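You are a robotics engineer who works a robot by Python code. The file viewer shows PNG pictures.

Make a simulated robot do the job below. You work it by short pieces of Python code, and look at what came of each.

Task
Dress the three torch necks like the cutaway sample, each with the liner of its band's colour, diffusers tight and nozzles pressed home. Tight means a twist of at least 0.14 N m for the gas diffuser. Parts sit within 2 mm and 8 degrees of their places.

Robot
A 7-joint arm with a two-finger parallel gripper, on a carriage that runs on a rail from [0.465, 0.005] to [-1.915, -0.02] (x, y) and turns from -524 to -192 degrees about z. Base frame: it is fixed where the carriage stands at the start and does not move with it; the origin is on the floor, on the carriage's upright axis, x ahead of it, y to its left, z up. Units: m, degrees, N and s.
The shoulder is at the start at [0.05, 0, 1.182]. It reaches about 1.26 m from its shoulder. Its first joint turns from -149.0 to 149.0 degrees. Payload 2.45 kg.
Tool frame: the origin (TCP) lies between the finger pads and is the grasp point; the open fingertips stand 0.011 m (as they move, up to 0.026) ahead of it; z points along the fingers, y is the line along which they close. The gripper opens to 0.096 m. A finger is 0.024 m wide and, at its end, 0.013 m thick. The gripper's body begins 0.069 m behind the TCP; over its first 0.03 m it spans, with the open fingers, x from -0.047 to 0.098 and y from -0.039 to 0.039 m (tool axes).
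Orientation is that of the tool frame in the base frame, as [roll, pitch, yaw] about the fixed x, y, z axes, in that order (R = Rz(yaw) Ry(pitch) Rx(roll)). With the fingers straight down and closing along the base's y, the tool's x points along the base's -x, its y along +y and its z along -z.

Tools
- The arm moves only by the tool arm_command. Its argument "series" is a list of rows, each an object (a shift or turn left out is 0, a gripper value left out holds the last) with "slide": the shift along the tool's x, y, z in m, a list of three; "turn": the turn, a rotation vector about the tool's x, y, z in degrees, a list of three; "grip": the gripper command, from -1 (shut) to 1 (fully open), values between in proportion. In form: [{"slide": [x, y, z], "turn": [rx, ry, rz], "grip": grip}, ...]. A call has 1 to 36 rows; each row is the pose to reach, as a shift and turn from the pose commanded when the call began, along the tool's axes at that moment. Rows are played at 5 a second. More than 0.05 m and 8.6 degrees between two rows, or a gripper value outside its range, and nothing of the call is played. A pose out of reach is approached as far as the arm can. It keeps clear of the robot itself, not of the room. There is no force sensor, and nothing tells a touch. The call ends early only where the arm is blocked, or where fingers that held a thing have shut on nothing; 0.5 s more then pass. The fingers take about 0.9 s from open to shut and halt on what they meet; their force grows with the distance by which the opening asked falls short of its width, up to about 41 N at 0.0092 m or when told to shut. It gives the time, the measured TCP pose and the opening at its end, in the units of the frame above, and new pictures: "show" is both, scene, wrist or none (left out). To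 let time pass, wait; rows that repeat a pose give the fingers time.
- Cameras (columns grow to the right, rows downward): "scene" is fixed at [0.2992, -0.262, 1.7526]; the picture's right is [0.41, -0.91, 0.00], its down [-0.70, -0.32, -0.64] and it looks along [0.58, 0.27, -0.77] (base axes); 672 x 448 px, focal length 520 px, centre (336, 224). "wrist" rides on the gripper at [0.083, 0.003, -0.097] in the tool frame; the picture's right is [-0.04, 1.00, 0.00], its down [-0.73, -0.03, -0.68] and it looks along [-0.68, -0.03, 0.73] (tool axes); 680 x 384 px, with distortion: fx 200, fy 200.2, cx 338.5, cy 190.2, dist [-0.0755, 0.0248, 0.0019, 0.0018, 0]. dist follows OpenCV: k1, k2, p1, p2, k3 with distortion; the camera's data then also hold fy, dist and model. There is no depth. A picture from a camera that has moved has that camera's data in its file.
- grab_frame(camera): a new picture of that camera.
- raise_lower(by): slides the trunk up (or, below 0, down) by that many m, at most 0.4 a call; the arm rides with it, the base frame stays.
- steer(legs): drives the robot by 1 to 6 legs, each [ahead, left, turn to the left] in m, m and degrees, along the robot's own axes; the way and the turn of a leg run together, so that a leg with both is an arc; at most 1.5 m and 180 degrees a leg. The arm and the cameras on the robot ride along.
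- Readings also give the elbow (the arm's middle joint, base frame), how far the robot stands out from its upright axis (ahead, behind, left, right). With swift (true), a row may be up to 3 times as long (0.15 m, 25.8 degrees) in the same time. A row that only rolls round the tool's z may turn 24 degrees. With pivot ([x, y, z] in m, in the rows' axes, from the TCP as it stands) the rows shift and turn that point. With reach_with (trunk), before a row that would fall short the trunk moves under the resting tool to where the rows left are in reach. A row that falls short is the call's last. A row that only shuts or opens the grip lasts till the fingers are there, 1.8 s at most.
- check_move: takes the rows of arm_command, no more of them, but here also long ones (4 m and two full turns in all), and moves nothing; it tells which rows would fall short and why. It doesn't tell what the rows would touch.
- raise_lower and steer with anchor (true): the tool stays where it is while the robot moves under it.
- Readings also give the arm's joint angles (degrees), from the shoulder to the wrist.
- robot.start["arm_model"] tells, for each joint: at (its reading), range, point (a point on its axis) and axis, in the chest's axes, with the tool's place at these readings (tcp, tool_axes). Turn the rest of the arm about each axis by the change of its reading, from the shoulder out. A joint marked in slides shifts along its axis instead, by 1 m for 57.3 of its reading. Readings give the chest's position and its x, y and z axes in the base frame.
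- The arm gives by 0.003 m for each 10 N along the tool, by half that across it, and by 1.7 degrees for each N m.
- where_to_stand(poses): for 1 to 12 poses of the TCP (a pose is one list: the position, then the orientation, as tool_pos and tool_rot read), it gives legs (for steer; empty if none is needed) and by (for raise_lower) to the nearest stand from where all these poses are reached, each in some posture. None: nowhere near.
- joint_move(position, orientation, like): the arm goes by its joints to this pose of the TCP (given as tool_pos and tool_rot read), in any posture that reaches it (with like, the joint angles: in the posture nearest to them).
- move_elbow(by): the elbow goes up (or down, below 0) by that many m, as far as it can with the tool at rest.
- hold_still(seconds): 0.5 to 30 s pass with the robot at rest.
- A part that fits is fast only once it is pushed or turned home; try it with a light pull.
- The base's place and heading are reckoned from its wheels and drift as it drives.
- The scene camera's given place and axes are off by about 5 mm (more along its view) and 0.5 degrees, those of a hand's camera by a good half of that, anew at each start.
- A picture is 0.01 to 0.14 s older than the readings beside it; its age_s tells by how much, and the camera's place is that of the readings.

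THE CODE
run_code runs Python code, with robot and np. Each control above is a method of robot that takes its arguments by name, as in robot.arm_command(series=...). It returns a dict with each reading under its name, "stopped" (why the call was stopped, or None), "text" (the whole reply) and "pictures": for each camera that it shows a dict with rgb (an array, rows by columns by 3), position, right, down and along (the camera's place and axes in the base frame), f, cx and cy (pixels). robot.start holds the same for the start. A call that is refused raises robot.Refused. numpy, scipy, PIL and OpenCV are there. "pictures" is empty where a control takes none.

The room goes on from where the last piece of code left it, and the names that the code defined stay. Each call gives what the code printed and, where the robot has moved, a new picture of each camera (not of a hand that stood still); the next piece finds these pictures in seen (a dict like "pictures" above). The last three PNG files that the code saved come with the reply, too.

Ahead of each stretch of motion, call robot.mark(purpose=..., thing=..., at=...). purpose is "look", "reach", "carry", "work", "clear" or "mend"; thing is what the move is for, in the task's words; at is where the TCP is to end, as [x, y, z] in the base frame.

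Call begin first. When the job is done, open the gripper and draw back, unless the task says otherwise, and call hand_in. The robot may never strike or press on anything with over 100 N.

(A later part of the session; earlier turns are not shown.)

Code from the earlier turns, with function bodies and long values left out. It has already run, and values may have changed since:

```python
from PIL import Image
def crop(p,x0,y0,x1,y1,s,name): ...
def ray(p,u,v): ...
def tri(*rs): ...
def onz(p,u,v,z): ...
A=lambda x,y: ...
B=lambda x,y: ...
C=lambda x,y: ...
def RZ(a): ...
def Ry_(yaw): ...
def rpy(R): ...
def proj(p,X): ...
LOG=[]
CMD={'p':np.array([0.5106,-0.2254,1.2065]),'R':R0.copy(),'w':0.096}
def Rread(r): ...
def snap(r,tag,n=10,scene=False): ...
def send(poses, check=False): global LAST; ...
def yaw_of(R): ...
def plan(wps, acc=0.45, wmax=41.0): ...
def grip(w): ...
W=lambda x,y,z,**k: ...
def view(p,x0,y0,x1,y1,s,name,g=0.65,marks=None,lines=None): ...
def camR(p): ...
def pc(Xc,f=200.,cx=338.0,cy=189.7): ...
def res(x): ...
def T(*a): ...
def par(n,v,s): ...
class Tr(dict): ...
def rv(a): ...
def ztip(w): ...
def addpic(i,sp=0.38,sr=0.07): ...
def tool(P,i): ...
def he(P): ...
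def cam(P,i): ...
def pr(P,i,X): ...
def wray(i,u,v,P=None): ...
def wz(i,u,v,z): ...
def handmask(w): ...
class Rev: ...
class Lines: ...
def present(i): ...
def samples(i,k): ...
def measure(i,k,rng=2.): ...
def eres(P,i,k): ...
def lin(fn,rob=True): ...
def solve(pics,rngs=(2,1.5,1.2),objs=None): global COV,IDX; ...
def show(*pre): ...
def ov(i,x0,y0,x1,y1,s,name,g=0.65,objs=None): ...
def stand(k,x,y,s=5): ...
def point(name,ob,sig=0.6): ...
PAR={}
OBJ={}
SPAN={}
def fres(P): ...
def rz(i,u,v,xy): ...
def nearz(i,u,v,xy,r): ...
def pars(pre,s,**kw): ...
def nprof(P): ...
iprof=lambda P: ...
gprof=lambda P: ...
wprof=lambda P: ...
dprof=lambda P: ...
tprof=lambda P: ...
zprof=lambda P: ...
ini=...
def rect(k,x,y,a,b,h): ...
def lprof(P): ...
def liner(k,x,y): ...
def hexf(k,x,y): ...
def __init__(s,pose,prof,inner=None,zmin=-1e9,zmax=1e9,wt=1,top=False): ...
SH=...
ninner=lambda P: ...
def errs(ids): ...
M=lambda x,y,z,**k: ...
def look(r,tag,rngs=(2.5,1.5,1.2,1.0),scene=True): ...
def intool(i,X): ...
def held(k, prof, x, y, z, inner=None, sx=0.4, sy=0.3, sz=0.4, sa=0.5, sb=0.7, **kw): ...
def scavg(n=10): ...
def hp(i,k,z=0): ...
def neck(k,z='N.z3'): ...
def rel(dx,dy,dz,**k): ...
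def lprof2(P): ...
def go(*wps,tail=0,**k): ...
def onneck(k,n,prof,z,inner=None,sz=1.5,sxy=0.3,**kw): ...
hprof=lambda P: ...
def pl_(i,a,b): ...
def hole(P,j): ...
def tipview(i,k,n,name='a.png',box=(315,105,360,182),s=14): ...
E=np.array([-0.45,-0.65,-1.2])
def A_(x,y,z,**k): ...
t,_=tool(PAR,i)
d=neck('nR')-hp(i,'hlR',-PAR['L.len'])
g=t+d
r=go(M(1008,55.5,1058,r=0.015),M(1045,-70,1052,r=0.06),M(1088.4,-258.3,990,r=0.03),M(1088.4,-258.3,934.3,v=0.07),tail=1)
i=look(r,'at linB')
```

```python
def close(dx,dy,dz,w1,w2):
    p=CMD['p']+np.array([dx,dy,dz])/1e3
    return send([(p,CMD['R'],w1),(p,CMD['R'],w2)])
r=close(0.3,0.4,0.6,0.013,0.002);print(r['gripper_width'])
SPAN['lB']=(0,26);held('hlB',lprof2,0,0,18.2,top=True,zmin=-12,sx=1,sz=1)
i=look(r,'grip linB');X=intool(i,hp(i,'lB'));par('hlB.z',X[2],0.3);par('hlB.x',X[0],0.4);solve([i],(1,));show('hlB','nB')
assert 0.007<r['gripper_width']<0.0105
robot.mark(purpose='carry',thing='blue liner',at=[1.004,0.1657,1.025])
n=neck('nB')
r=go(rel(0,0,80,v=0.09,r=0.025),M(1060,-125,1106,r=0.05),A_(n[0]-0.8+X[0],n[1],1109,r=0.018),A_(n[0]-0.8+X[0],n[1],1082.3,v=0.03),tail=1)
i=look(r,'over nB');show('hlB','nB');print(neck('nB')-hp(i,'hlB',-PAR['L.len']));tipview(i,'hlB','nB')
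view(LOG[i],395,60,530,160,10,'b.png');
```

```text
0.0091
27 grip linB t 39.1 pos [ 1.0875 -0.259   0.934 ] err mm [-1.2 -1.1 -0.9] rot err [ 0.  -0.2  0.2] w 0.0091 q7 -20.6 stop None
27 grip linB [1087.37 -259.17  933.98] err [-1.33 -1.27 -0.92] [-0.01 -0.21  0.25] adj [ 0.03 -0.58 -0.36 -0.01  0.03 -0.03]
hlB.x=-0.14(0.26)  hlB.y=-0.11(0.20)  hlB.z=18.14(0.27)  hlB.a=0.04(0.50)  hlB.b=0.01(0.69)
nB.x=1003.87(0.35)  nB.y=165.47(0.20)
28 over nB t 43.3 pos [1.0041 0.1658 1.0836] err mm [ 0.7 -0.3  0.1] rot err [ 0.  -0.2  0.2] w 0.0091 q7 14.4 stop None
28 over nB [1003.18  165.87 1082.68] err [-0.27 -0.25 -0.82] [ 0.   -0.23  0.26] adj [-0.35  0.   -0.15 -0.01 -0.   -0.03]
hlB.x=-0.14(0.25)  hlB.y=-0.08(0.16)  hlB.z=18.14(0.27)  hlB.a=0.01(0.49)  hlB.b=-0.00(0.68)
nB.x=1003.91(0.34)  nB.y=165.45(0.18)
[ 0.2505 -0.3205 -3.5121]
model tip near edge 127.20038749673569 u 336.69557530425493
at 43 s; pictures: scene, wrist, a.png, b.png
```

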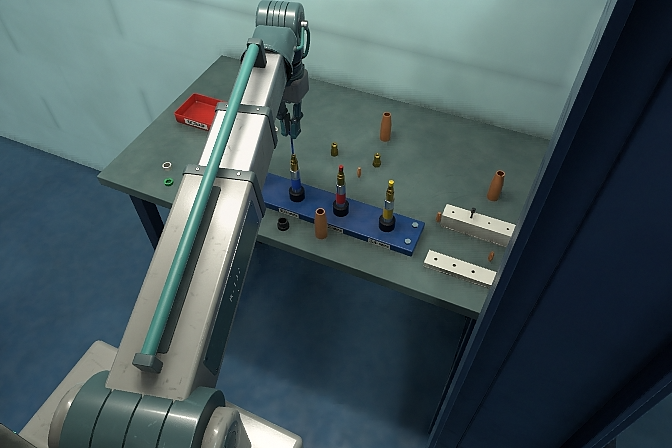

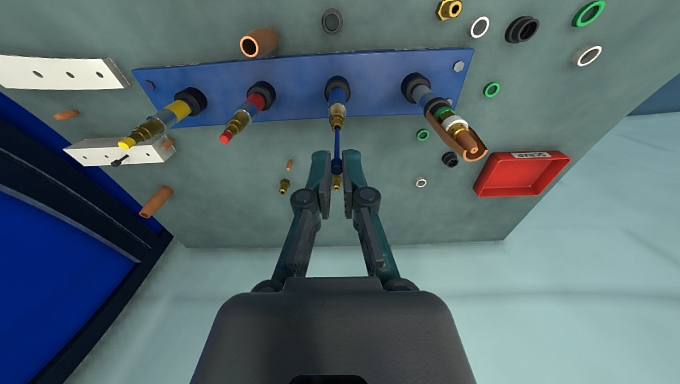

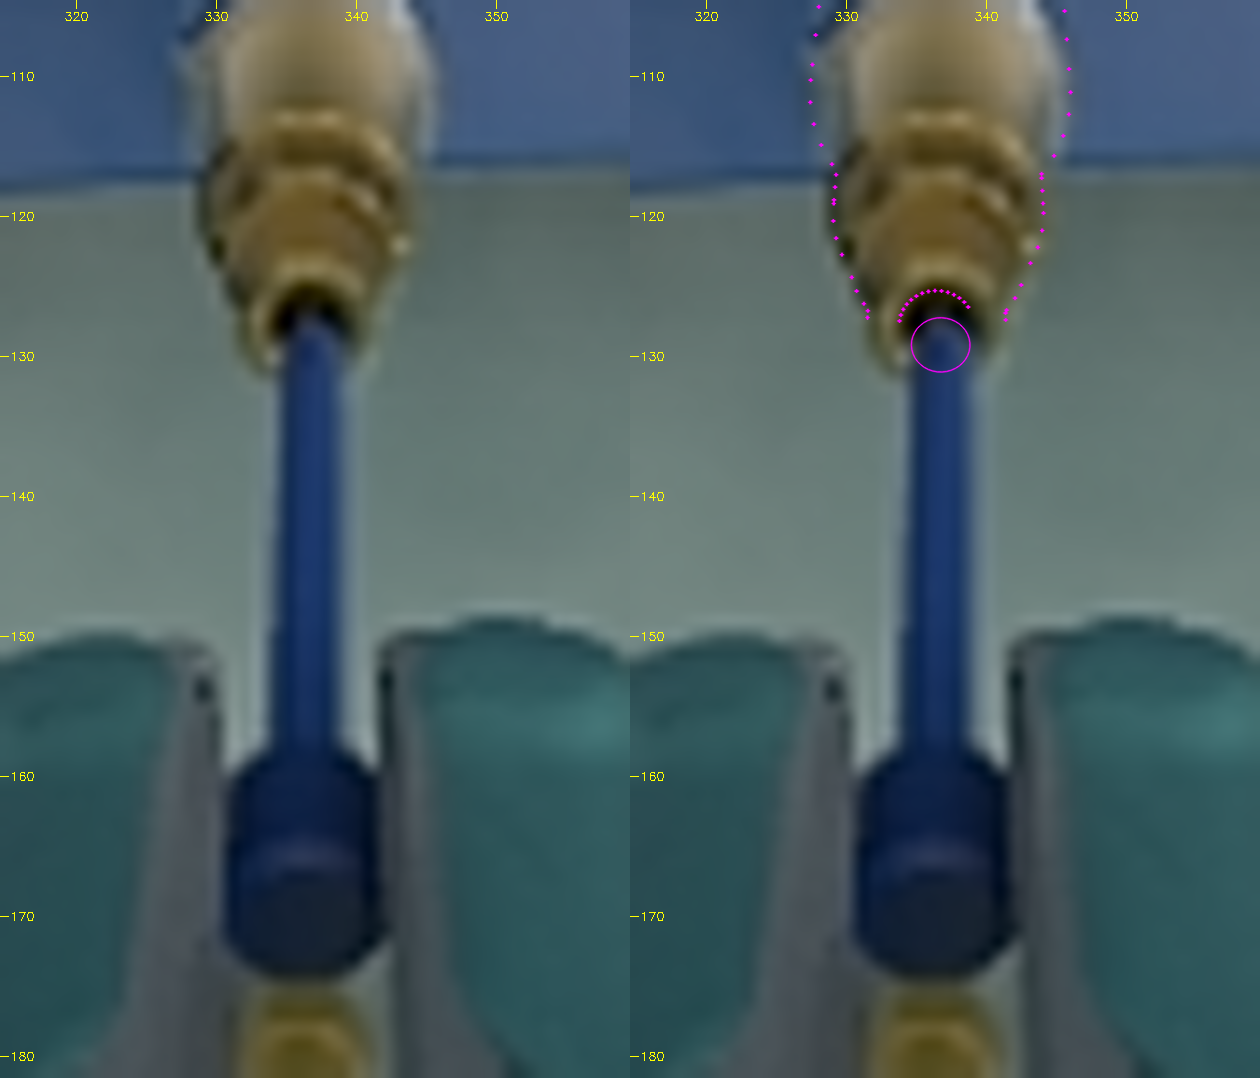

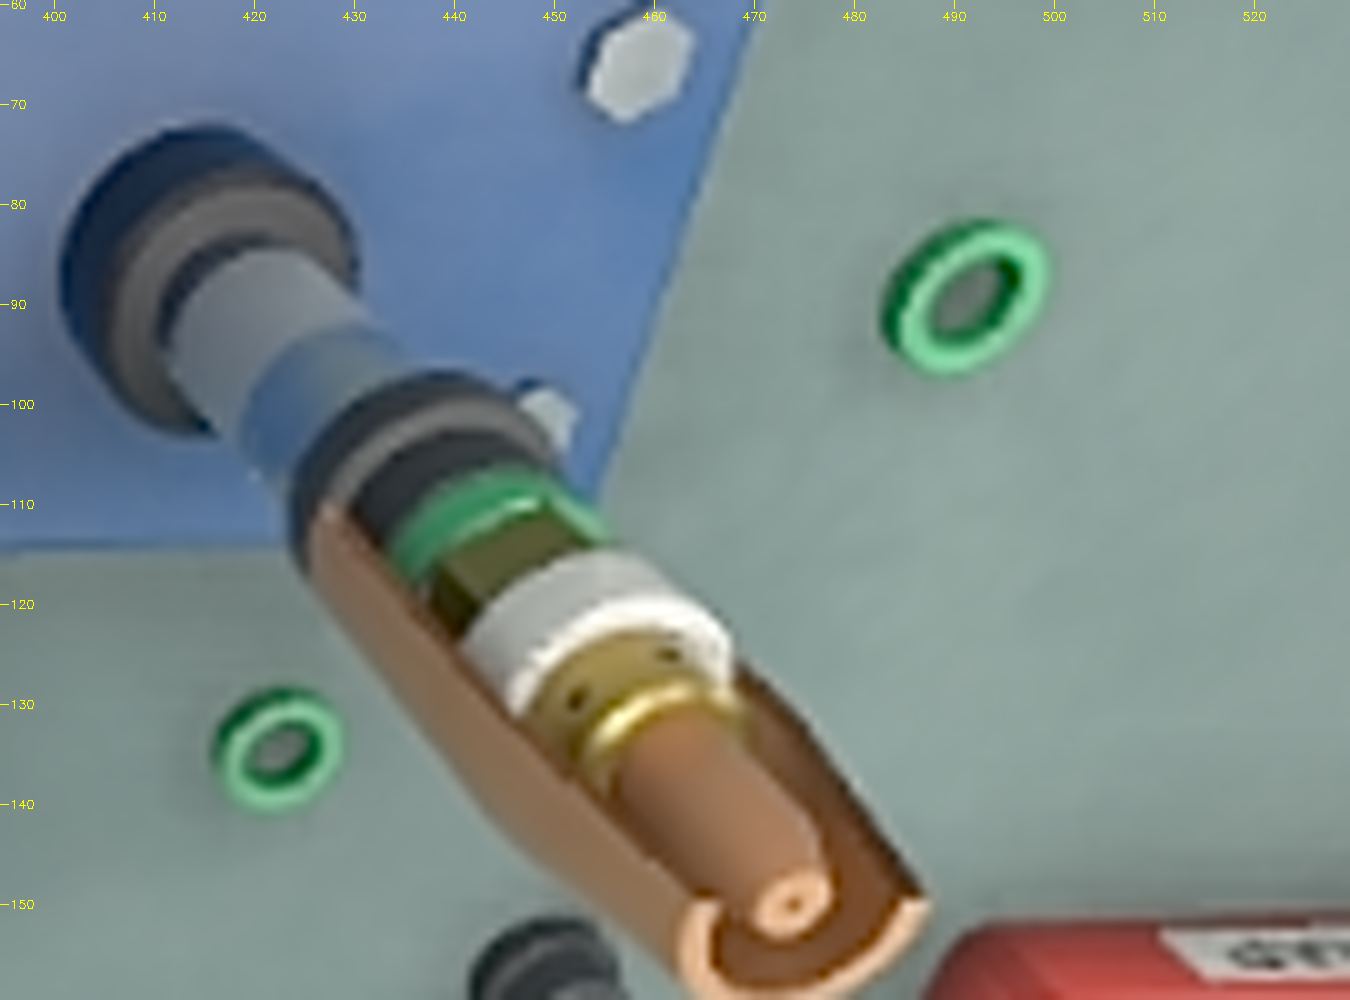

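```python
r=go(rel(0.15,-0.3,-2,v=0.008,r=0.0005),rel(0.15,-0.3,-7,v=0.01));i=look(r,'nB in');d=neck('nB')-hp(i,'hlB',-PAR['L.len']);print(d)
if d[2]>2:
    n=neck('nB');r=go(A_(n[0]-0.4,n[1]-0.2,1024.3,v=0.06));i=look(r,'nB seated');print(neck('nB')-hp(i,'hlB',-PAR['L.hh']))
    assert tool(PAR,i)[0][2]<1027
    robot.mark(purpose='clear',thing='blue liner',at=[1.0,0.1655,1.03])
    r=grip(0.021);SPAN['hlB']=(27,i);onneck('slB','nB',hprof,158.8,top=True);i=look(r,'rel linB');show('slB')
    view(LOG[i],305,105,370,190,10,'a.png',g=0.8);view(LOG[i],400,70,620,240,6,'b.png')
else: tipview(i,'hlB','nB')
```

```text
29 nB in t 44.8 pos [1.0046 0.166  1.076 ] err mm [ 1.   0.2 -0.5] rot err [ 0.  -0.2  0.2] w 0.0091 q7 14.4 stop None
29 nB in [1003.5   165.75 1075.14] err [-0.09 -0.07 -1.36] [ 0.01 -0.23  0.26] adj [-1.38 -0.21 -0.23 -0.02  0.05 -0.  ]
[ 0.1153 -0.2565  4.0695]
30 nB seated t 46.2 pos [1.0036 0.1643 1.0251] err mm [-0.6 -1.6 -0.4] rot err [ 0.1 -0.2  0.2] w 0.0091 q7 14.3 stop None
30 nB seated [1003.74  165.35 1025.11] err [-0.44 -0.57 -0.39] [ 0.05 -0.21  0.28] adj [ 0.73  0.5  -0.5  -0.01 -0.01 -0.01]
[-0.0994  0.1025 -0.5281]
31 rel linB t 46.7 pos [1.0037 0.1641 1.025 ] err mm [-0.5 -1.8 -0.5] rot err [ 0.1 -0.2  0.2] w 0.021 q7 14.3 stop None
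31 rel linB [1003.7   165.12 1024.99] err [-0.48 -0.8  -0.51] [ 0.08 -0.21  0.27] adj [ 0.59  0.46 -0.51  0.01 -0.01 -0.01]
slB.x=0.08(0.27)  slB.y=-0.07(0.07)  slB.z=158.51(0.40)
at 47 s; pictures: scene, wrist, a.png, b.png
```

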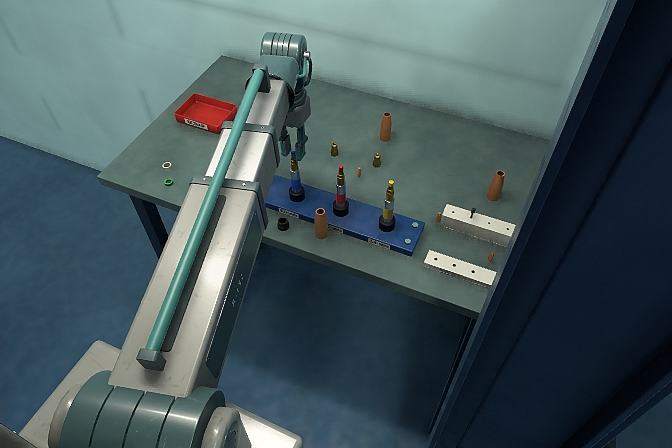

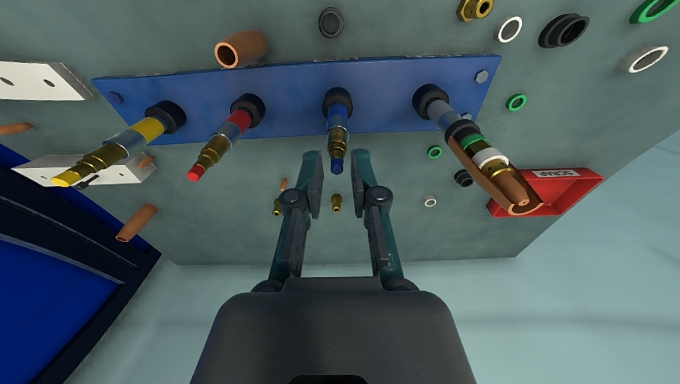

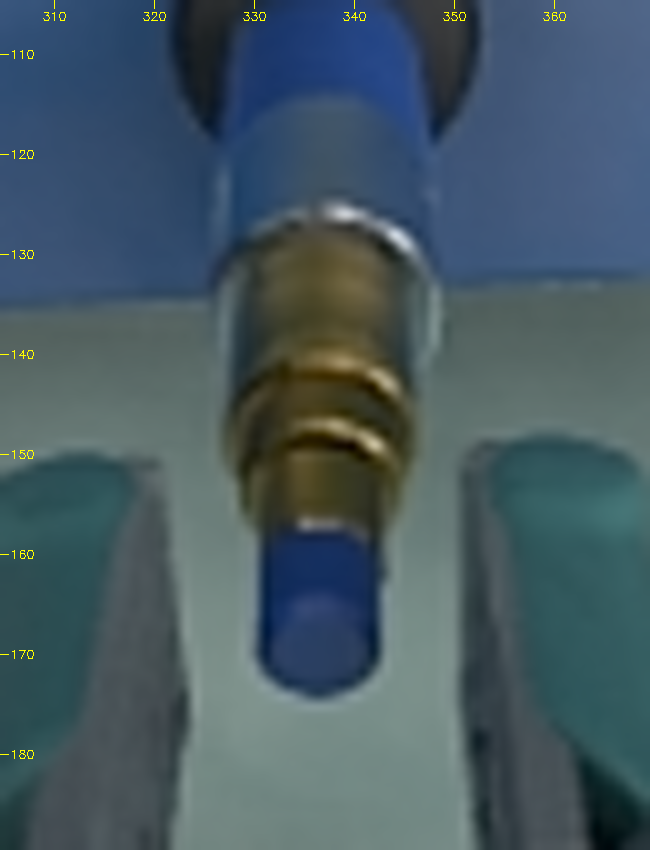

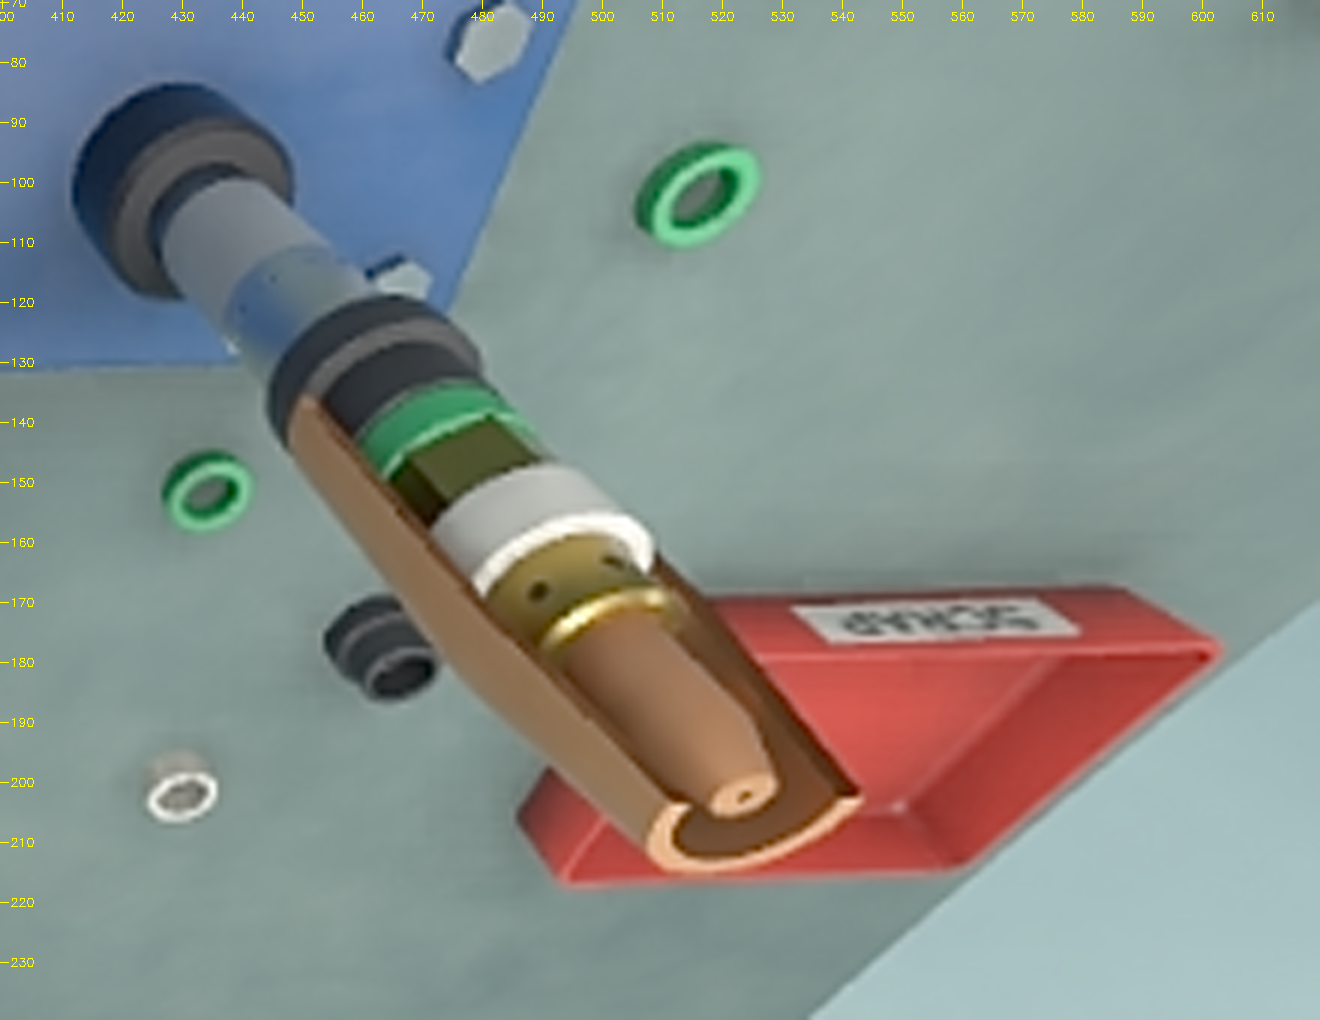

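```python
for k,X in (('g1',wz(28,590,13,854)),('w1',wz(28,589.5,55.5,858))):
    ini[k]=X;OBJ[k]=Rev(stand(k,X[0],X[1],8),*SH[k[0]])
solve([28,29,31],(2,1.5,1.2,1))
show('h','zt','N.','I.','G.','Wt.','D.','T.','Z.','n')
for k in sorted(ini): print(k,np.round([PAR[k+'.x'],PAR[k+'.y']],1),end='; ')
print()
xs=(PAR['nS.x'],PAR['nS.y']);z0=PAR['zt']
for nm,a,r_ in [('ins0',(453,122.5),13.5),('ins1',(457,126),13.5),('ins1b',(460,129.5),11),('g0',(467,135.7),10.5),('g1',(470.5,142),10),('w0',(481.5,149.5),10.6),('w1',(488.5,158.3),10.6),('w1b',(490,161),7.4),('dtop',(498,172),7),('tip0',(500,174),5)]: print(nm,round(nearz(31,*a,xs,r_)-z0,1))
print('tip top',rz(31,523.6,202.2,xs)-[0,z0],rz(28,473.9,149.9,xs)-[0,z0])
for a,b in [((543,202.5),(487.5,150)),((514.5,203.5),(466,149.7))]:
    X,e=tri(wray(31,*a),wray(28,*b));print(X-[*xs,z0],e)
ov(28,400,0,640,200,6,'a.png');
```

```text
hx=86.44(0.29)  hy=4.98(0.10)  hz=-96.23(0.40)  ha=-0.10(0.02)  hb=-0.09(0.02)  hc=-0.01(0.03)  hlY.x=-1.09(0.25)  hlY.y=-0.02(0.11)  hlY.z=16.06(0.31)  hlY.a=0.05(0.47)  hlY.b=1.40(0.20)  hlR.x=0.38(0.26)  hlR.y=-0.05(0.12)  hlR.z=18.49(0.32)  hlR.a=-0.08(0.49)  hlR.b=-0.31(0.65)  hlB.x=-0.18(0.25)  hlB.y=-0.10(0.13)  hlB.z=18.15(0.26)  hlB.a=-0.00(0.49)  hlB.b=-0.10(0.67)
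zt=848.09(0.42)
N.rc=17.80(0.01)  N.rb=10.49(0.01)  N.r1=7.81(0.01)  N.r2=6.38(0.03)  N.r3=4.80(0.02)  N.ri=2.59(0.02)  N.zp=19.81(0.07)  N.zc=42.72(0.08)  N.b0=54.07(0.08)  N.b1=84.47(0.08)  N.zs=107.87(0.12)  N.z1=130.94(0.12)  N.z2=138.29(0.12)  N.z3=148.94(0.10)
I.r0=13.49(0.02)  I.r1=10.96(0.06)  I.ri=8.54(0.02)  I.h0=8.54(0.17)  I.h=21.23(0.06)
G.r=9.84(0.05)  G.ri=6.77(0.03)  G.h=7.13(0.08)
Wt.r=10.64(0.03)  Wt.ri=7.80(0.03)  Wt.h=10.14(0.10)
D.r0=9.96(0.05)  D.r1=7.53(0.06)  D.ri=3.39(0.08)  D.h0=10.30(0.26)  D.h=32.43(0.12)
T.r0=2.73(0.10)  T.r1=4.99(0.05)  T.r2=2.82(0.04)  T.h0=7.49(0.27)  T.h1=20.27(0.42)  T.h=29.57(0.12)
Z.r0=13.68(0.02)  Z.r1=9.58(0.01)  Z.ri=7.26(0.01)  Z.h0=44.14(0.36)  Z.h=77.80(0.06)
nY.x=1006.00(0.30)  nY.y=-54.66(0.11)  nR.x=1004.91(0.30)  nR.y=55.36(0.12)  nB.x=1003.84(0.32)  nB.y=165.32(0.15)  nS.x=1002.78(0.34)  nS.y=275.32(0.20)
d1 [917.5 302.8]; d2 [1190.2  155.9]; d3 [1197.    43.2]; g1 [932.2 478.6]; g2 [1014.1  405.3]; g3 [1090.6  314.8]; i1 [940.8 406.2]; i2 [925.4 161.6]; i3 [1143.2  381.3]; t1 [1139.7   66.9]; t2 [1081.1 -151.1]; t3 [1021.7 -284.6]; w1 [974.5 513.7]; w2 [936.  350.8]; w3 [1202.3  337.4]; z1 [939.7  73.7]; z2 [1299.1   60. ]; z3 [1207.1 -246.7]; 
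ins0 110.3
ins1 117.5
ins1b 120.5
g0 131.1
g1 139.0
w0 152.1
w1 162.6
w1b 162.5
dtop 173.5
tip0 174.1
tip top [  0.     195.8077] [  0.1    195.8077]
[ -0.5009  10.4525 196.8618] [np.float64(0.04653811953198353), np.float64(0.04653811953209542)]
[ -2.129  -8.52  198.492] [np.float64(0.036400324618814636), np.float64(0.03640032461883907)]
at 47 s; pictures: a.png
```

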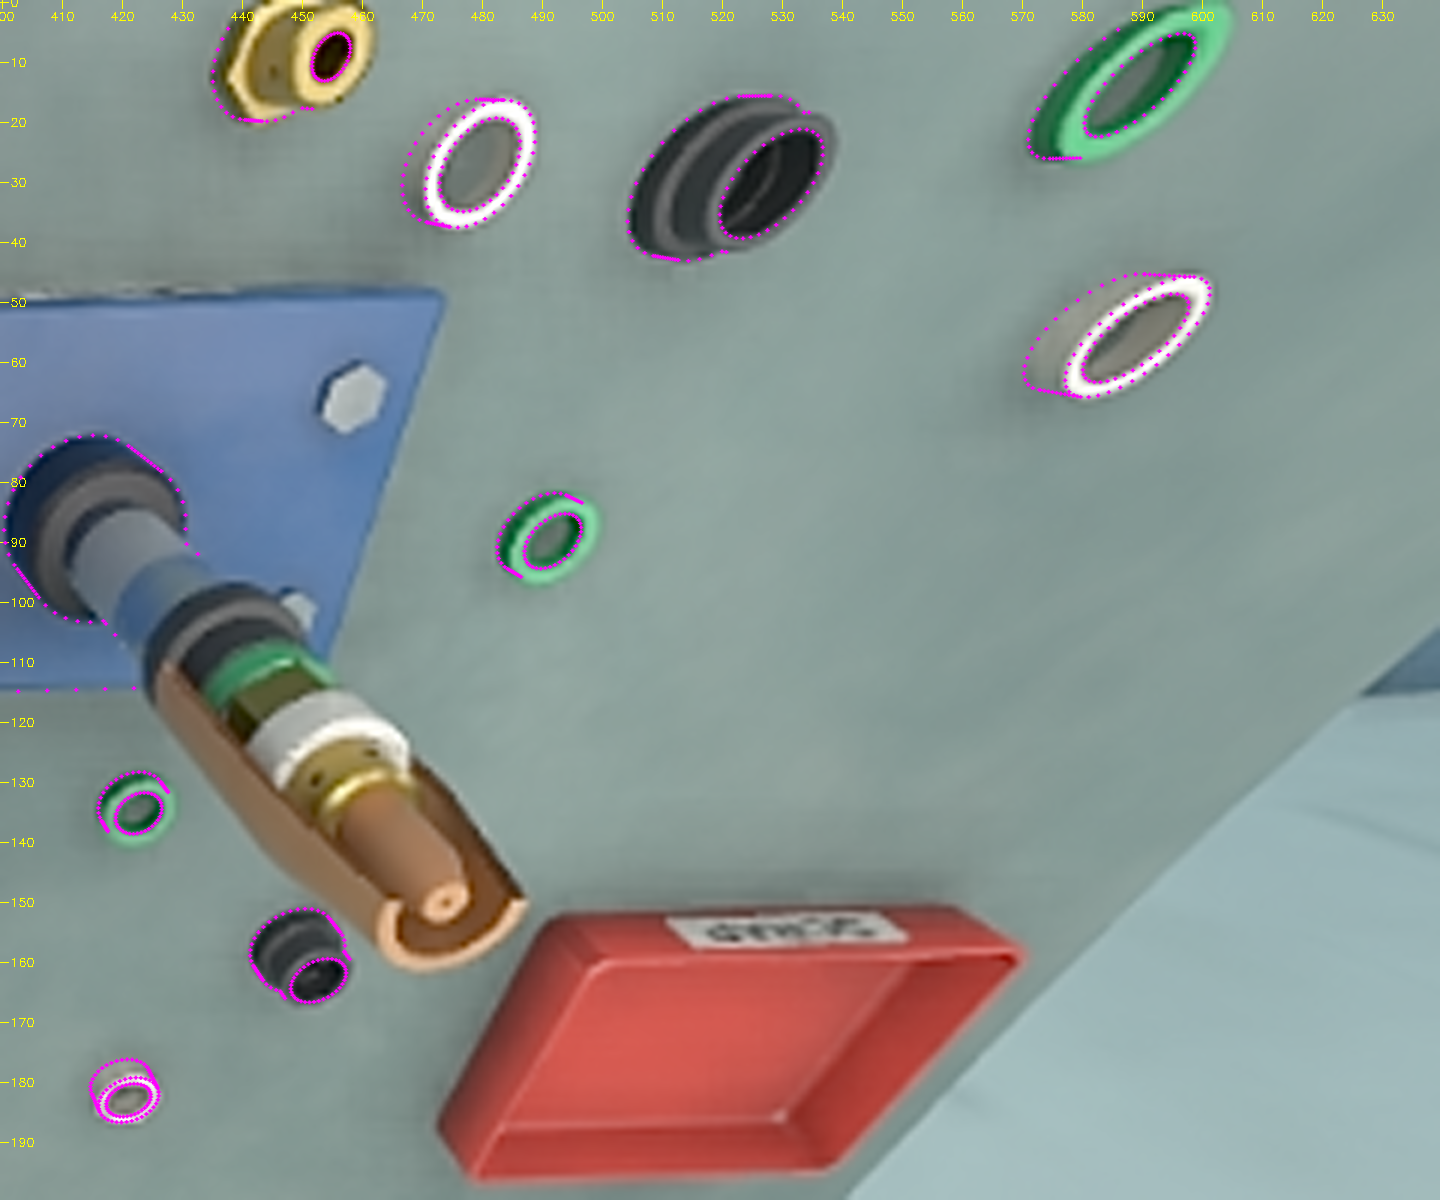

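```python
E=np.array([-0.4,-0.6,-1.0])
def xy(k): return np.array([PAR[k+'.x'],PAR[k+'.y']])
def dual(i,box=(295,110,380,200),s=8,name='a.png',g=0.7):
    Image.fromarray(np.hstack([view(LOG[i],*box,s,None,g=g),ov(i,*box,s,None,g=g)])).save(name)
p=xy('i2');zg=PAR['zt']+38
robot.mark(purpose='reach',thing='insulator',at=[p[0]/1e3,p[1]/1e3,zg/1e3])
r=go(A_(p[0]-2,p[1]+1,1030,w=0.038,r=0.045),A_(p[0],p[1],zg+35,r=0.01),A_(p[0],p[1],zg,v=0.08),tail=1)
i=look(r,'at i2');show('i2','I.');print(intool(i,hp(i,'i2')));dual(i)
```

```text
32 at i2 t 48.9 pos [0.925  0.1605 0.8851] err mm [-0.8 -1.7 -2. ] rot err [ 0.1 -0.2  0.2] w 0.0382 q7 15.9 stop None
32 at i2 [925.23 161.04 885.95] err [-0.56 -1.12 -1.14] [ 0.06 -0.19  0.27] adj [ 0.16  0.87  0.13  0.03  0.03 -0.  ]
i2.x=925.37(0.32)  i2.y=161.44(0.15)
I.r0=13.46(0.02)  I.r1=10.95(0.06)  I.ri=8.52(0.02)  I.h0=8.62(0.15)  I.h=21.26(0.05)
[-0.0204  0.355  37.8326]
at 49 s; pictures: scene, wrist, a.png
```

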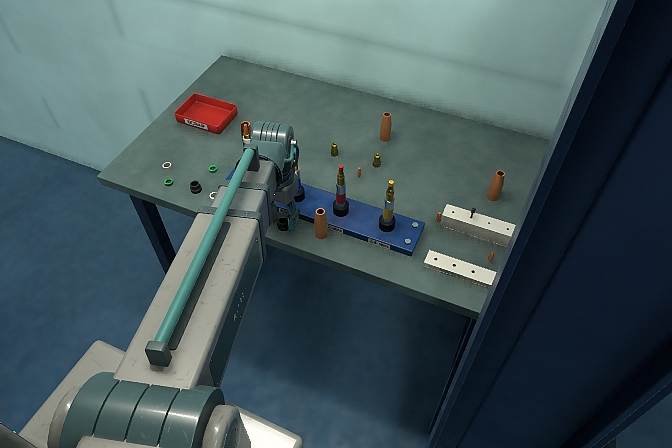

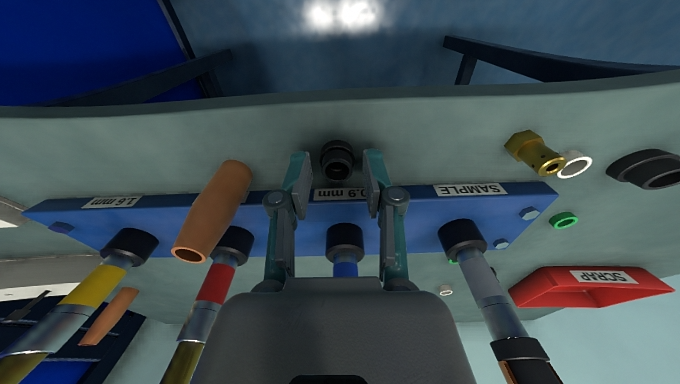

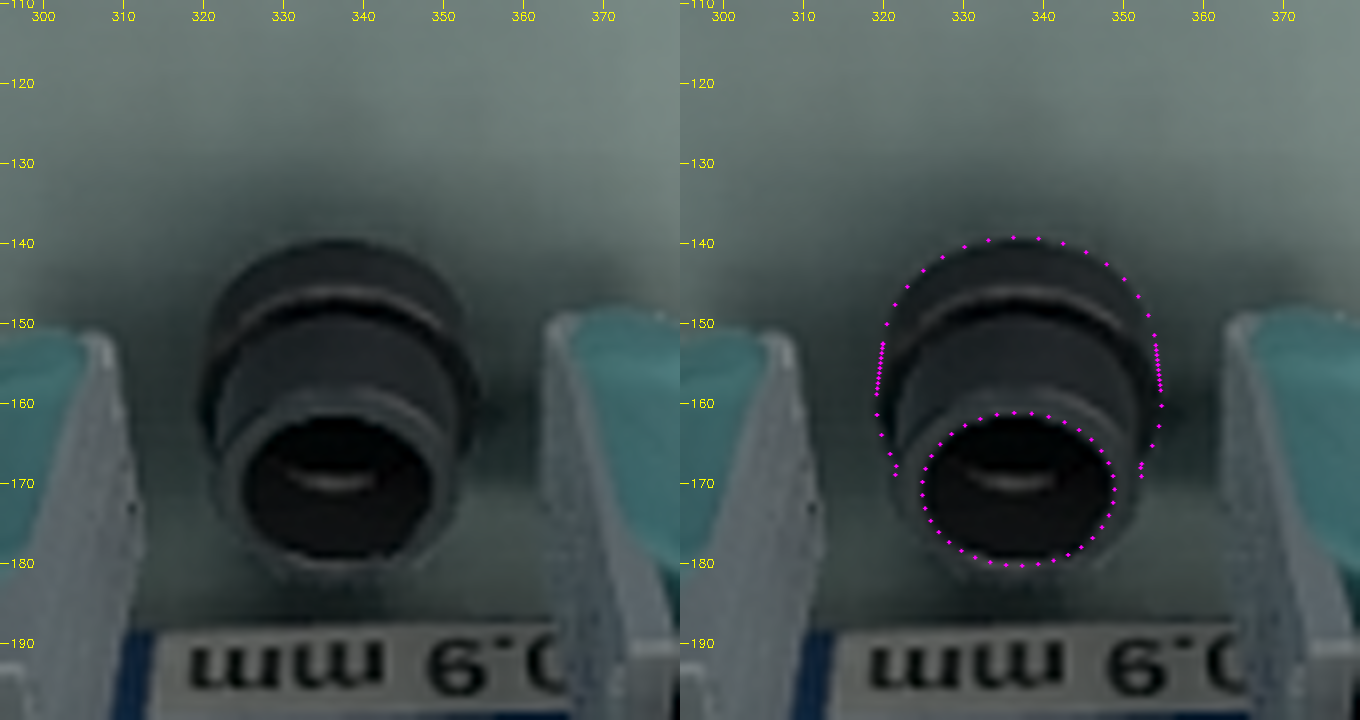

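```python
def take(k,w,wexp,adj=None,w1=None):
    i0=len(LOG)-1
    r=grip(w) if adj is None else close(*adj,w1,w)
    SPAN[k]=(0,i0);snap(r,'grip '+k,scene=True);i=len(LOG)-1
    addpic(i,*( (2,0.3) if adj is None else (0.38,0.07)))
    if adj is None:
        for j in range(6): par(f'p{i}_{j}',PAR[f'p{i0}_{j}'],0.5 if j<3 else 0.1)
    solve([i],(2,1.2));X=intool(i,hp(i,k))
    held('h'+k,SH[k[0]][0],X[0],0,X[2],inner=SH[k[0]][1],sx=1,sy=0.5,sz=0.2,sa=0.5,sb=0.5,wt=OBJ[k].wt);SPAN['h'+k]=(i,1e9)
    solve([i],(2,1.2,1));errs([i]);show('h'+k+'.');print('before',X,'width',r['gripper_width'])
    assert abs(r['gripper_width']*1e3-wexp)<2.5
    return i
def goal(i,k,n,h,R=None):
    # TCP position that puts the held part's base on the neck's axis, h above the bench
    t,Rt=tool(PAR,i);R=Rt if R is None else R
    return np.r_[xy(n),PAR['zt']+h]-R@np.array([PAR['h'+k+'.'+c] for c in 'xyz'])
def state(i,k,n):
    d=hp(i,'h'+k)-np.r_[xy(n),PAR['zt']];print('   base off axis',d[:2].round(2),'height',d[2].round(2));return d
i=take('i2',0.015,22)
g=goal(i,'i2','nB',134)
robot.mark(purpose='carry',thing='insulator',at=[float(x) for x in goal(i,'i2','nB',109.5)/1e3])
r=go(rel(0,0,178,r=0.045),A_(g[0],g[1],1064,r=0.017),A_(g[0],g[1],1040,v=0.08,r=0.003),A_(*g,v=0.04),tail=1)
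i=look(r,'i2 gate');show('hi2');state(i,'i2','nB');dual(i)
```

```text
33 grip i2 t 50.1 pos [0.925  0.1604 0.8853] err mm [-0.8 -1.8 -1.8] rot err [ 0.1 -0.2  0.2] w 0.0207 q7 15.9 stop None
33 grip i2 [925.24 160.93 886.11] err [-0.55 -1.23 -0.98] [ 0.08 -0.18  0.28] adj [0.17 0.85 0.1  0.04 0.03 0.01]
hi2.x=-0.14(0.23)  hi2.y=-0.05(0.18)  hi2.z=38.11(0.19)  hi2.a=0.10(0.42)  hi2.b=0.37(0.36)
before [-0.0174  0.4403 38.0142] width 0.0207
34 i2 gate t 53.0 pos [1.003  0.1652 1.0221] err mm [-0.7 -0.6  0.5] rot err [ 0.1 -0.2  0.2] w 0.0207 q7 14.3 stop None
34 i2 gate [1003.24  165.14 1021.36] err [-0.43 -0.67 -0.28] [ 0.08 -0.22  0.27] adj [ 0.57 -0.1  -0.02 -0.01 -0.06  0.06]
hi2.x=-0.15(0.22)  hi2.y=-0.13(0.13)  hi2.z=38.18(0.19)  hi2.a=0.23(0.35)  hi2.b=0.53(0.30)
   base off axis [ 0.24 -0.16] height 134.35
at 53 s; pictures: scene, wrist, a.png
```

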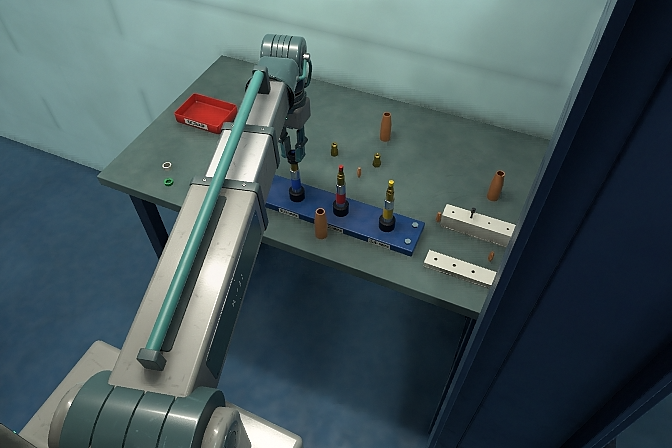

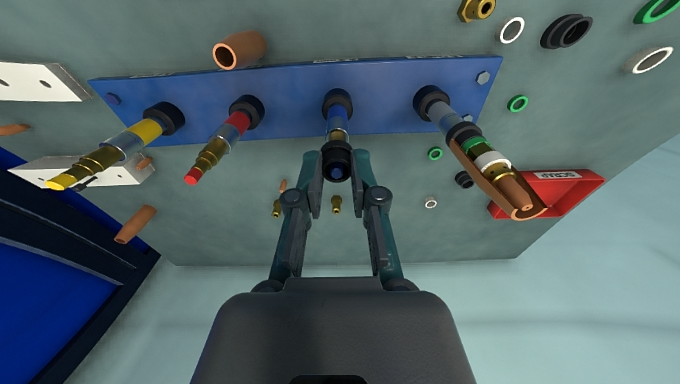

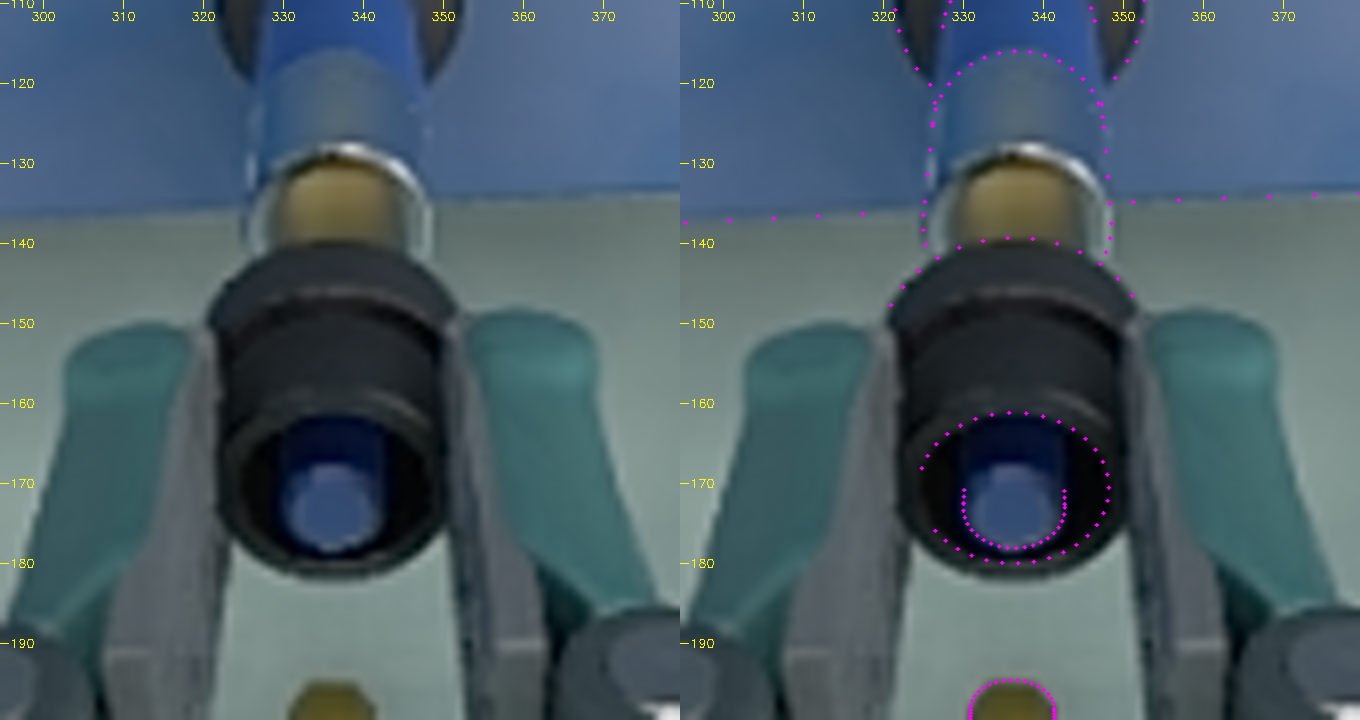

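```python
def cur_err(i): return tool(PAR,i)[0]-1e3*LOG[i]['cp']
def through(i,k,n,hgate,h,v=0.012,mix=0.5):
    e=mix*cur_err(i)+(1-mix)*E;e[2]=E[2]
    a=goal(i,k,n,hgate+1.5)-e;b=goal(i,k,n,h)-e
    a[2]=min(a[2],CMD['p'][2]*1e3-0.3)
    r=go(M(*a,v=0.008,r=0.0005),M(*b,v=v));j=look(r,k+' in');return j,state(j,k,n)
i,d=through(i,'i2','nB',131,126)
if d[2]<128:
    r=go(A_(*goal(i,'i2','nB',107.5),v=0.04));i=look(r,'i2 seat');show('hi2');state(i,'i2','nB')
dual(i)
```

```text
35 i2 in t 54.1 pos [1.0034 0.1646 1.0151] err mm [-0.  -1.3  1.1] rot err [ 0.2 -0.4  0.3] w 0.0207 q7 14.3 stop None
35 i2 in [1002.77  165.17 1013.93] err [-0.64 -0.77 -0.07] [ 0.2  -0.37  0.28] adj [-0.41  0.47 -0.86  0.01  0.03 -0.04]
   base off axis [-0.12 -0.03] height 126.83
36 i2 seat t 55.1 pos [1.0032 0.1649 0.9961] err mm [-0.1 -0.9  0.5] rot err [ 0.2 -0.2  0.2] w 0.0207 q7 14.3 stop None
36 i2 seat [1003.02  165.01  996.03] err [-0.27 -0.79  0.43] [ 0.16 -0.25  0.27] adj [ 0.3   0.24  0.42  0.   -0.03  0.01]
hi2.x=-0.16(0.21)  hi2.y=-0.14(0.11)  hi2.z=38.17(0.19)  hi2.a=0.24(0.31)  hi2.b=0.51(0.28)
   base off axis [ 0.09 -0.19] height 108.95
at 55 s; pictures: scene, wrist, a.png
```

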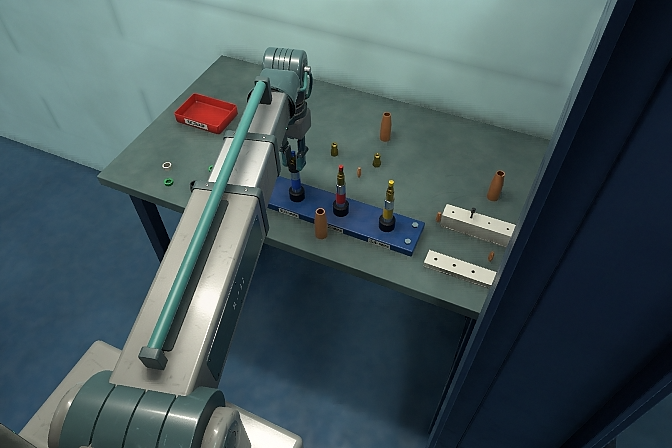

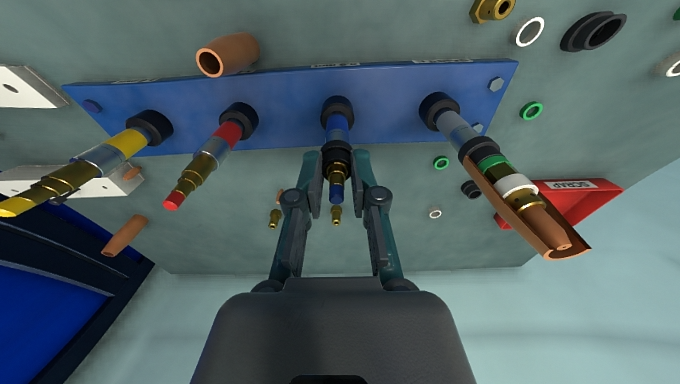

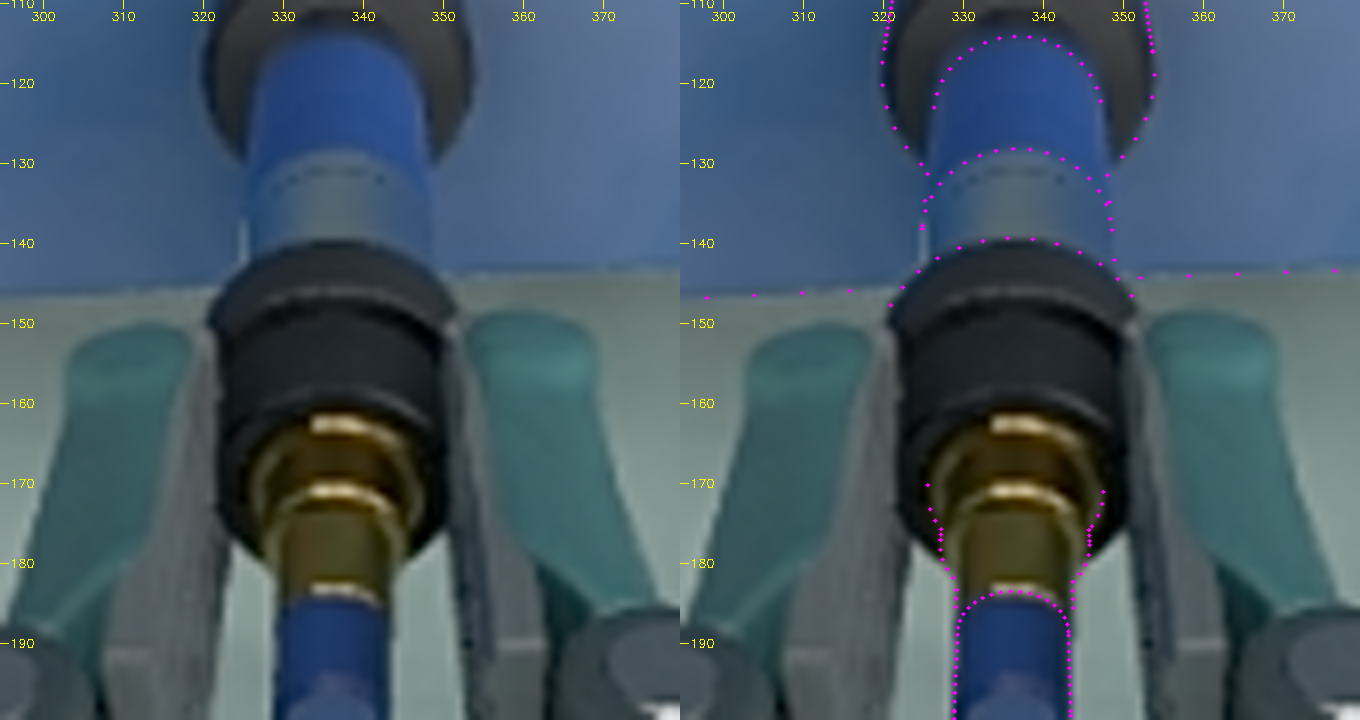

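```python
def cloud(skip=()):
    i=len(LOG);out={};th=np.arange(12)*np.pi/6
    def cyl(c,pf,z0):
        g=np.vstack([np.linspace(a,b,max(2,int(abs(b[1]-a[1])/4)+2)) for a,b in zip(pf,pf[1:])])
        return np.vstack([np.c_[c[0]+r*np.cos(th),c[1]+r*np.sin(th),z0+z+0*th] for r,z in g])
    for k in present(i):
        o=OBJ[k]
        if k in skip or k[0]=='h' or not hasattr(o,'prof'): continue
        c=o.pose(PAR,i-1)[0];pf=o.prof(PAR)
        if k=='nS': pf=[(18,20),(18,43),(10.5,43),(10.5,109),(13.7,109),(13.7,163),(9.7,198)]
        out[k]=cyl(c,np.array(pf,float),c[2])
    for k in('blk','bl2','pl'):
        a,b=PAR[k+'.a'],PAR[k+'.b'];G=np.array([[x,y,0] for x in np.linspace(-a,a,10) for y in np.linspace(-b,b,int(b/2.5))])
        out[k]=G@RZ(PAR[k+'.r']).T+[PAR[k+'.x'],PAR[k+'.y'],PAR['zt']+PAR[k+'.h']]
    out['tray']=np.array([TRAY[j]+(TRAY[(j+1)%4]-TRAY[j])*t for j in range(4) for t in np.linspace(0,1,25)])
    out['screen']=np.array([[x,-412,z] for x in range(850,1400,15) for z in range(850,1400,15)],float)
    return out
X1=tri(wray(28,570,158),wray(31,603,178))[0];X2=tri(wray(28,478,197),wray(31,493,217))[0];zt_=(X1[2]+X2[2])/2
TRAY=[wz(28,570,158,zt_),wz(28,540,195,zt_),wz(28,478,197,zt_)];TRAY.append(TRAY[0]+TRAY[2]-TRAY[1]);print(np.array(TRAY))
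def sbox(X,lo,hi):
    q=np.maximum(np.array(lo)-X,X-np.array(hi));return np.linalg.norm(np.maximum(q,0),axis=1)+np.minimum(q.max(1),0)
def clear(wps,skip=(),part=None,n=4,start=None,upto=1.0):
    sv=dict(CMD)
    if start: CMD.update(start)
    ps=[(CMD['p'],CMD['R'],CMD['w'])]+plan(wps);CMD.update(sv);cl=cloud(skip);best={}
    names=np.concatenate([[k]*len(v) for k,v in cl.items()]);Xw=np.vstack(list(cl.values()))
    for (p0,Ra,w0),(p1,Rb,w1) in zip(ps,ps[1:]):
        for t in np.linspace(0,1,max(2,int(np.linalg.norm(p1-p0)/0.006)+2))[1:]:
            p=1e3*(p0+(p1-p0)*t)+E;R=Ry_(yaw_of(Ra)+(yaw_of(Rb)-yaw_of(Ra))*t);h=500*(w0+(w1-w0)*t)
            if part: h=max(h,part[2])
            X=(Xw-p)@R;Y=X.copy();Y[:,1]=abs(Y[:,1]);wc=p+[0,0,216.6];u=np.array([381,5,1182])-wc;u/=np.linalg.norm(u);s=np.clip((Xw-wc)@u,0,900)
            D={'finger':sbox(Y,[-12,h,-17],[12,h+14,28]),'knuckle':np.minimum(sbox(Y,[-17,h+2,-28],[17,h+20,-10]),sbox(Y,[-15,min(h+2,10),-69],[15,max(h+18,35),-20])),
               'body':np.minimum(sbox(X,[-47,-39,-99],[98,39,-69]),sbox(X,[-50,-48,-135],[115,48,-99])),'wrist':sbox(np.c_[np.hypot(X[:,0],X[:,1]),0*s,X[:,2]],[-1,-1,-260],[55,1,-130]),
               'boom':np.linalg.norm(Xw-wc-s[:,None]*u,axis=1)-46}
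            if part: D['part']=sbox(np.c_[np.hypot(X[:,0],X[:,1]),0*s,X[:,2]],[-99,-99,0],[part[0],99,part[1]])
            for nm,d in D.items():
                for j in np.where(d<30)[0]:
                    key=(nm,str(names[j]))
                    if d[j]<best.get(key,(99,))[0]: best[key]=(round(float(d[j]),1),p.round(0).tolist())
    b=sorted(best.items(),key=lambda kv:kv[1][0]);print('rows',len(ps)-1,'clearance',b[:n]);return b[0][1][0] if b else 30
def release(k,n,w,h,dz=0.5):
    i0=len(LOG)-1
    robot.mark(purpose='clear',thing=NAME[k[0]],at=[float(x) for x in CMD['p']+[0,0,0.04]])
    r=grip(w);SPAN['h'+k]=(SPAN['h'+k][0],i0)
    onneck('s'+k,n,SH[k[0]][0],h,inner=SH[k[0]][1] if k[0] in 'dtz' else None,sz=1.5,sxy=0.3,wt=OBJ[k].wt)
    snap(r,'rel '+k,scene=True);i=len(LOG)-1;addpic(i,1.0,0.15);solve([i],(2,1.5,1.2,1));show('s'+k+'.');return i
NAME={'i':'insulator','g':'green seal ring','d':'gas diffuser','w':'white ring','t':'contact tip','z':'nozzle'}
ON={'nY':['nY','slY'],'nR':['nR','slR'],'nB':['nB','slB','si2']}
i=release('i2','nB',0.038,109)
p=xy('i1');zg=PAR['zt']+38
wps=[A_(1003,165.3,1052,r=0.02),A_(945,215,1052,r=0.04),A_(p[0],p[1],1000,r=0.06),A_(p[0],p[1],zg+35,r=0.01),A_(p[0],p[1],zg,v=0.08)]
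c=clear(wps,skip=['i1'])
```

```text
[[1128.7323  593.1315  880.6298]
 [1225.9957  602.4533  880.6298]
 [1227.3819  463.3224  880.6298]
 [1130.1185  454.0005  880.6298]]
37 rel i2 t 56.1 pos [1.002  0.1651 0.9949] err mm [-1.3 -0.7 -0.7] rot err [-0.   0.1  0.2] w 0.0385 q7 14.3 stop None
si2.x=-0.06(0.20)  si2.y=-0.18(0.05)  si2.z=109.22(0.37)
rows 13 clearance [(('finger', 'si2'), (6.6, [1003.0, 165.0, 999.0])), (('finger', 'slB'), (8.1, [994.0, 173.0, 1040.0])), (('finger', 'nB'), (11.1, [1003.0, 165.0, 999.0])), (('finger', 'w2'), (11.9, [940.0, 406.0, 887.0]))]
at 56 s; pictures: scene, wrist
```

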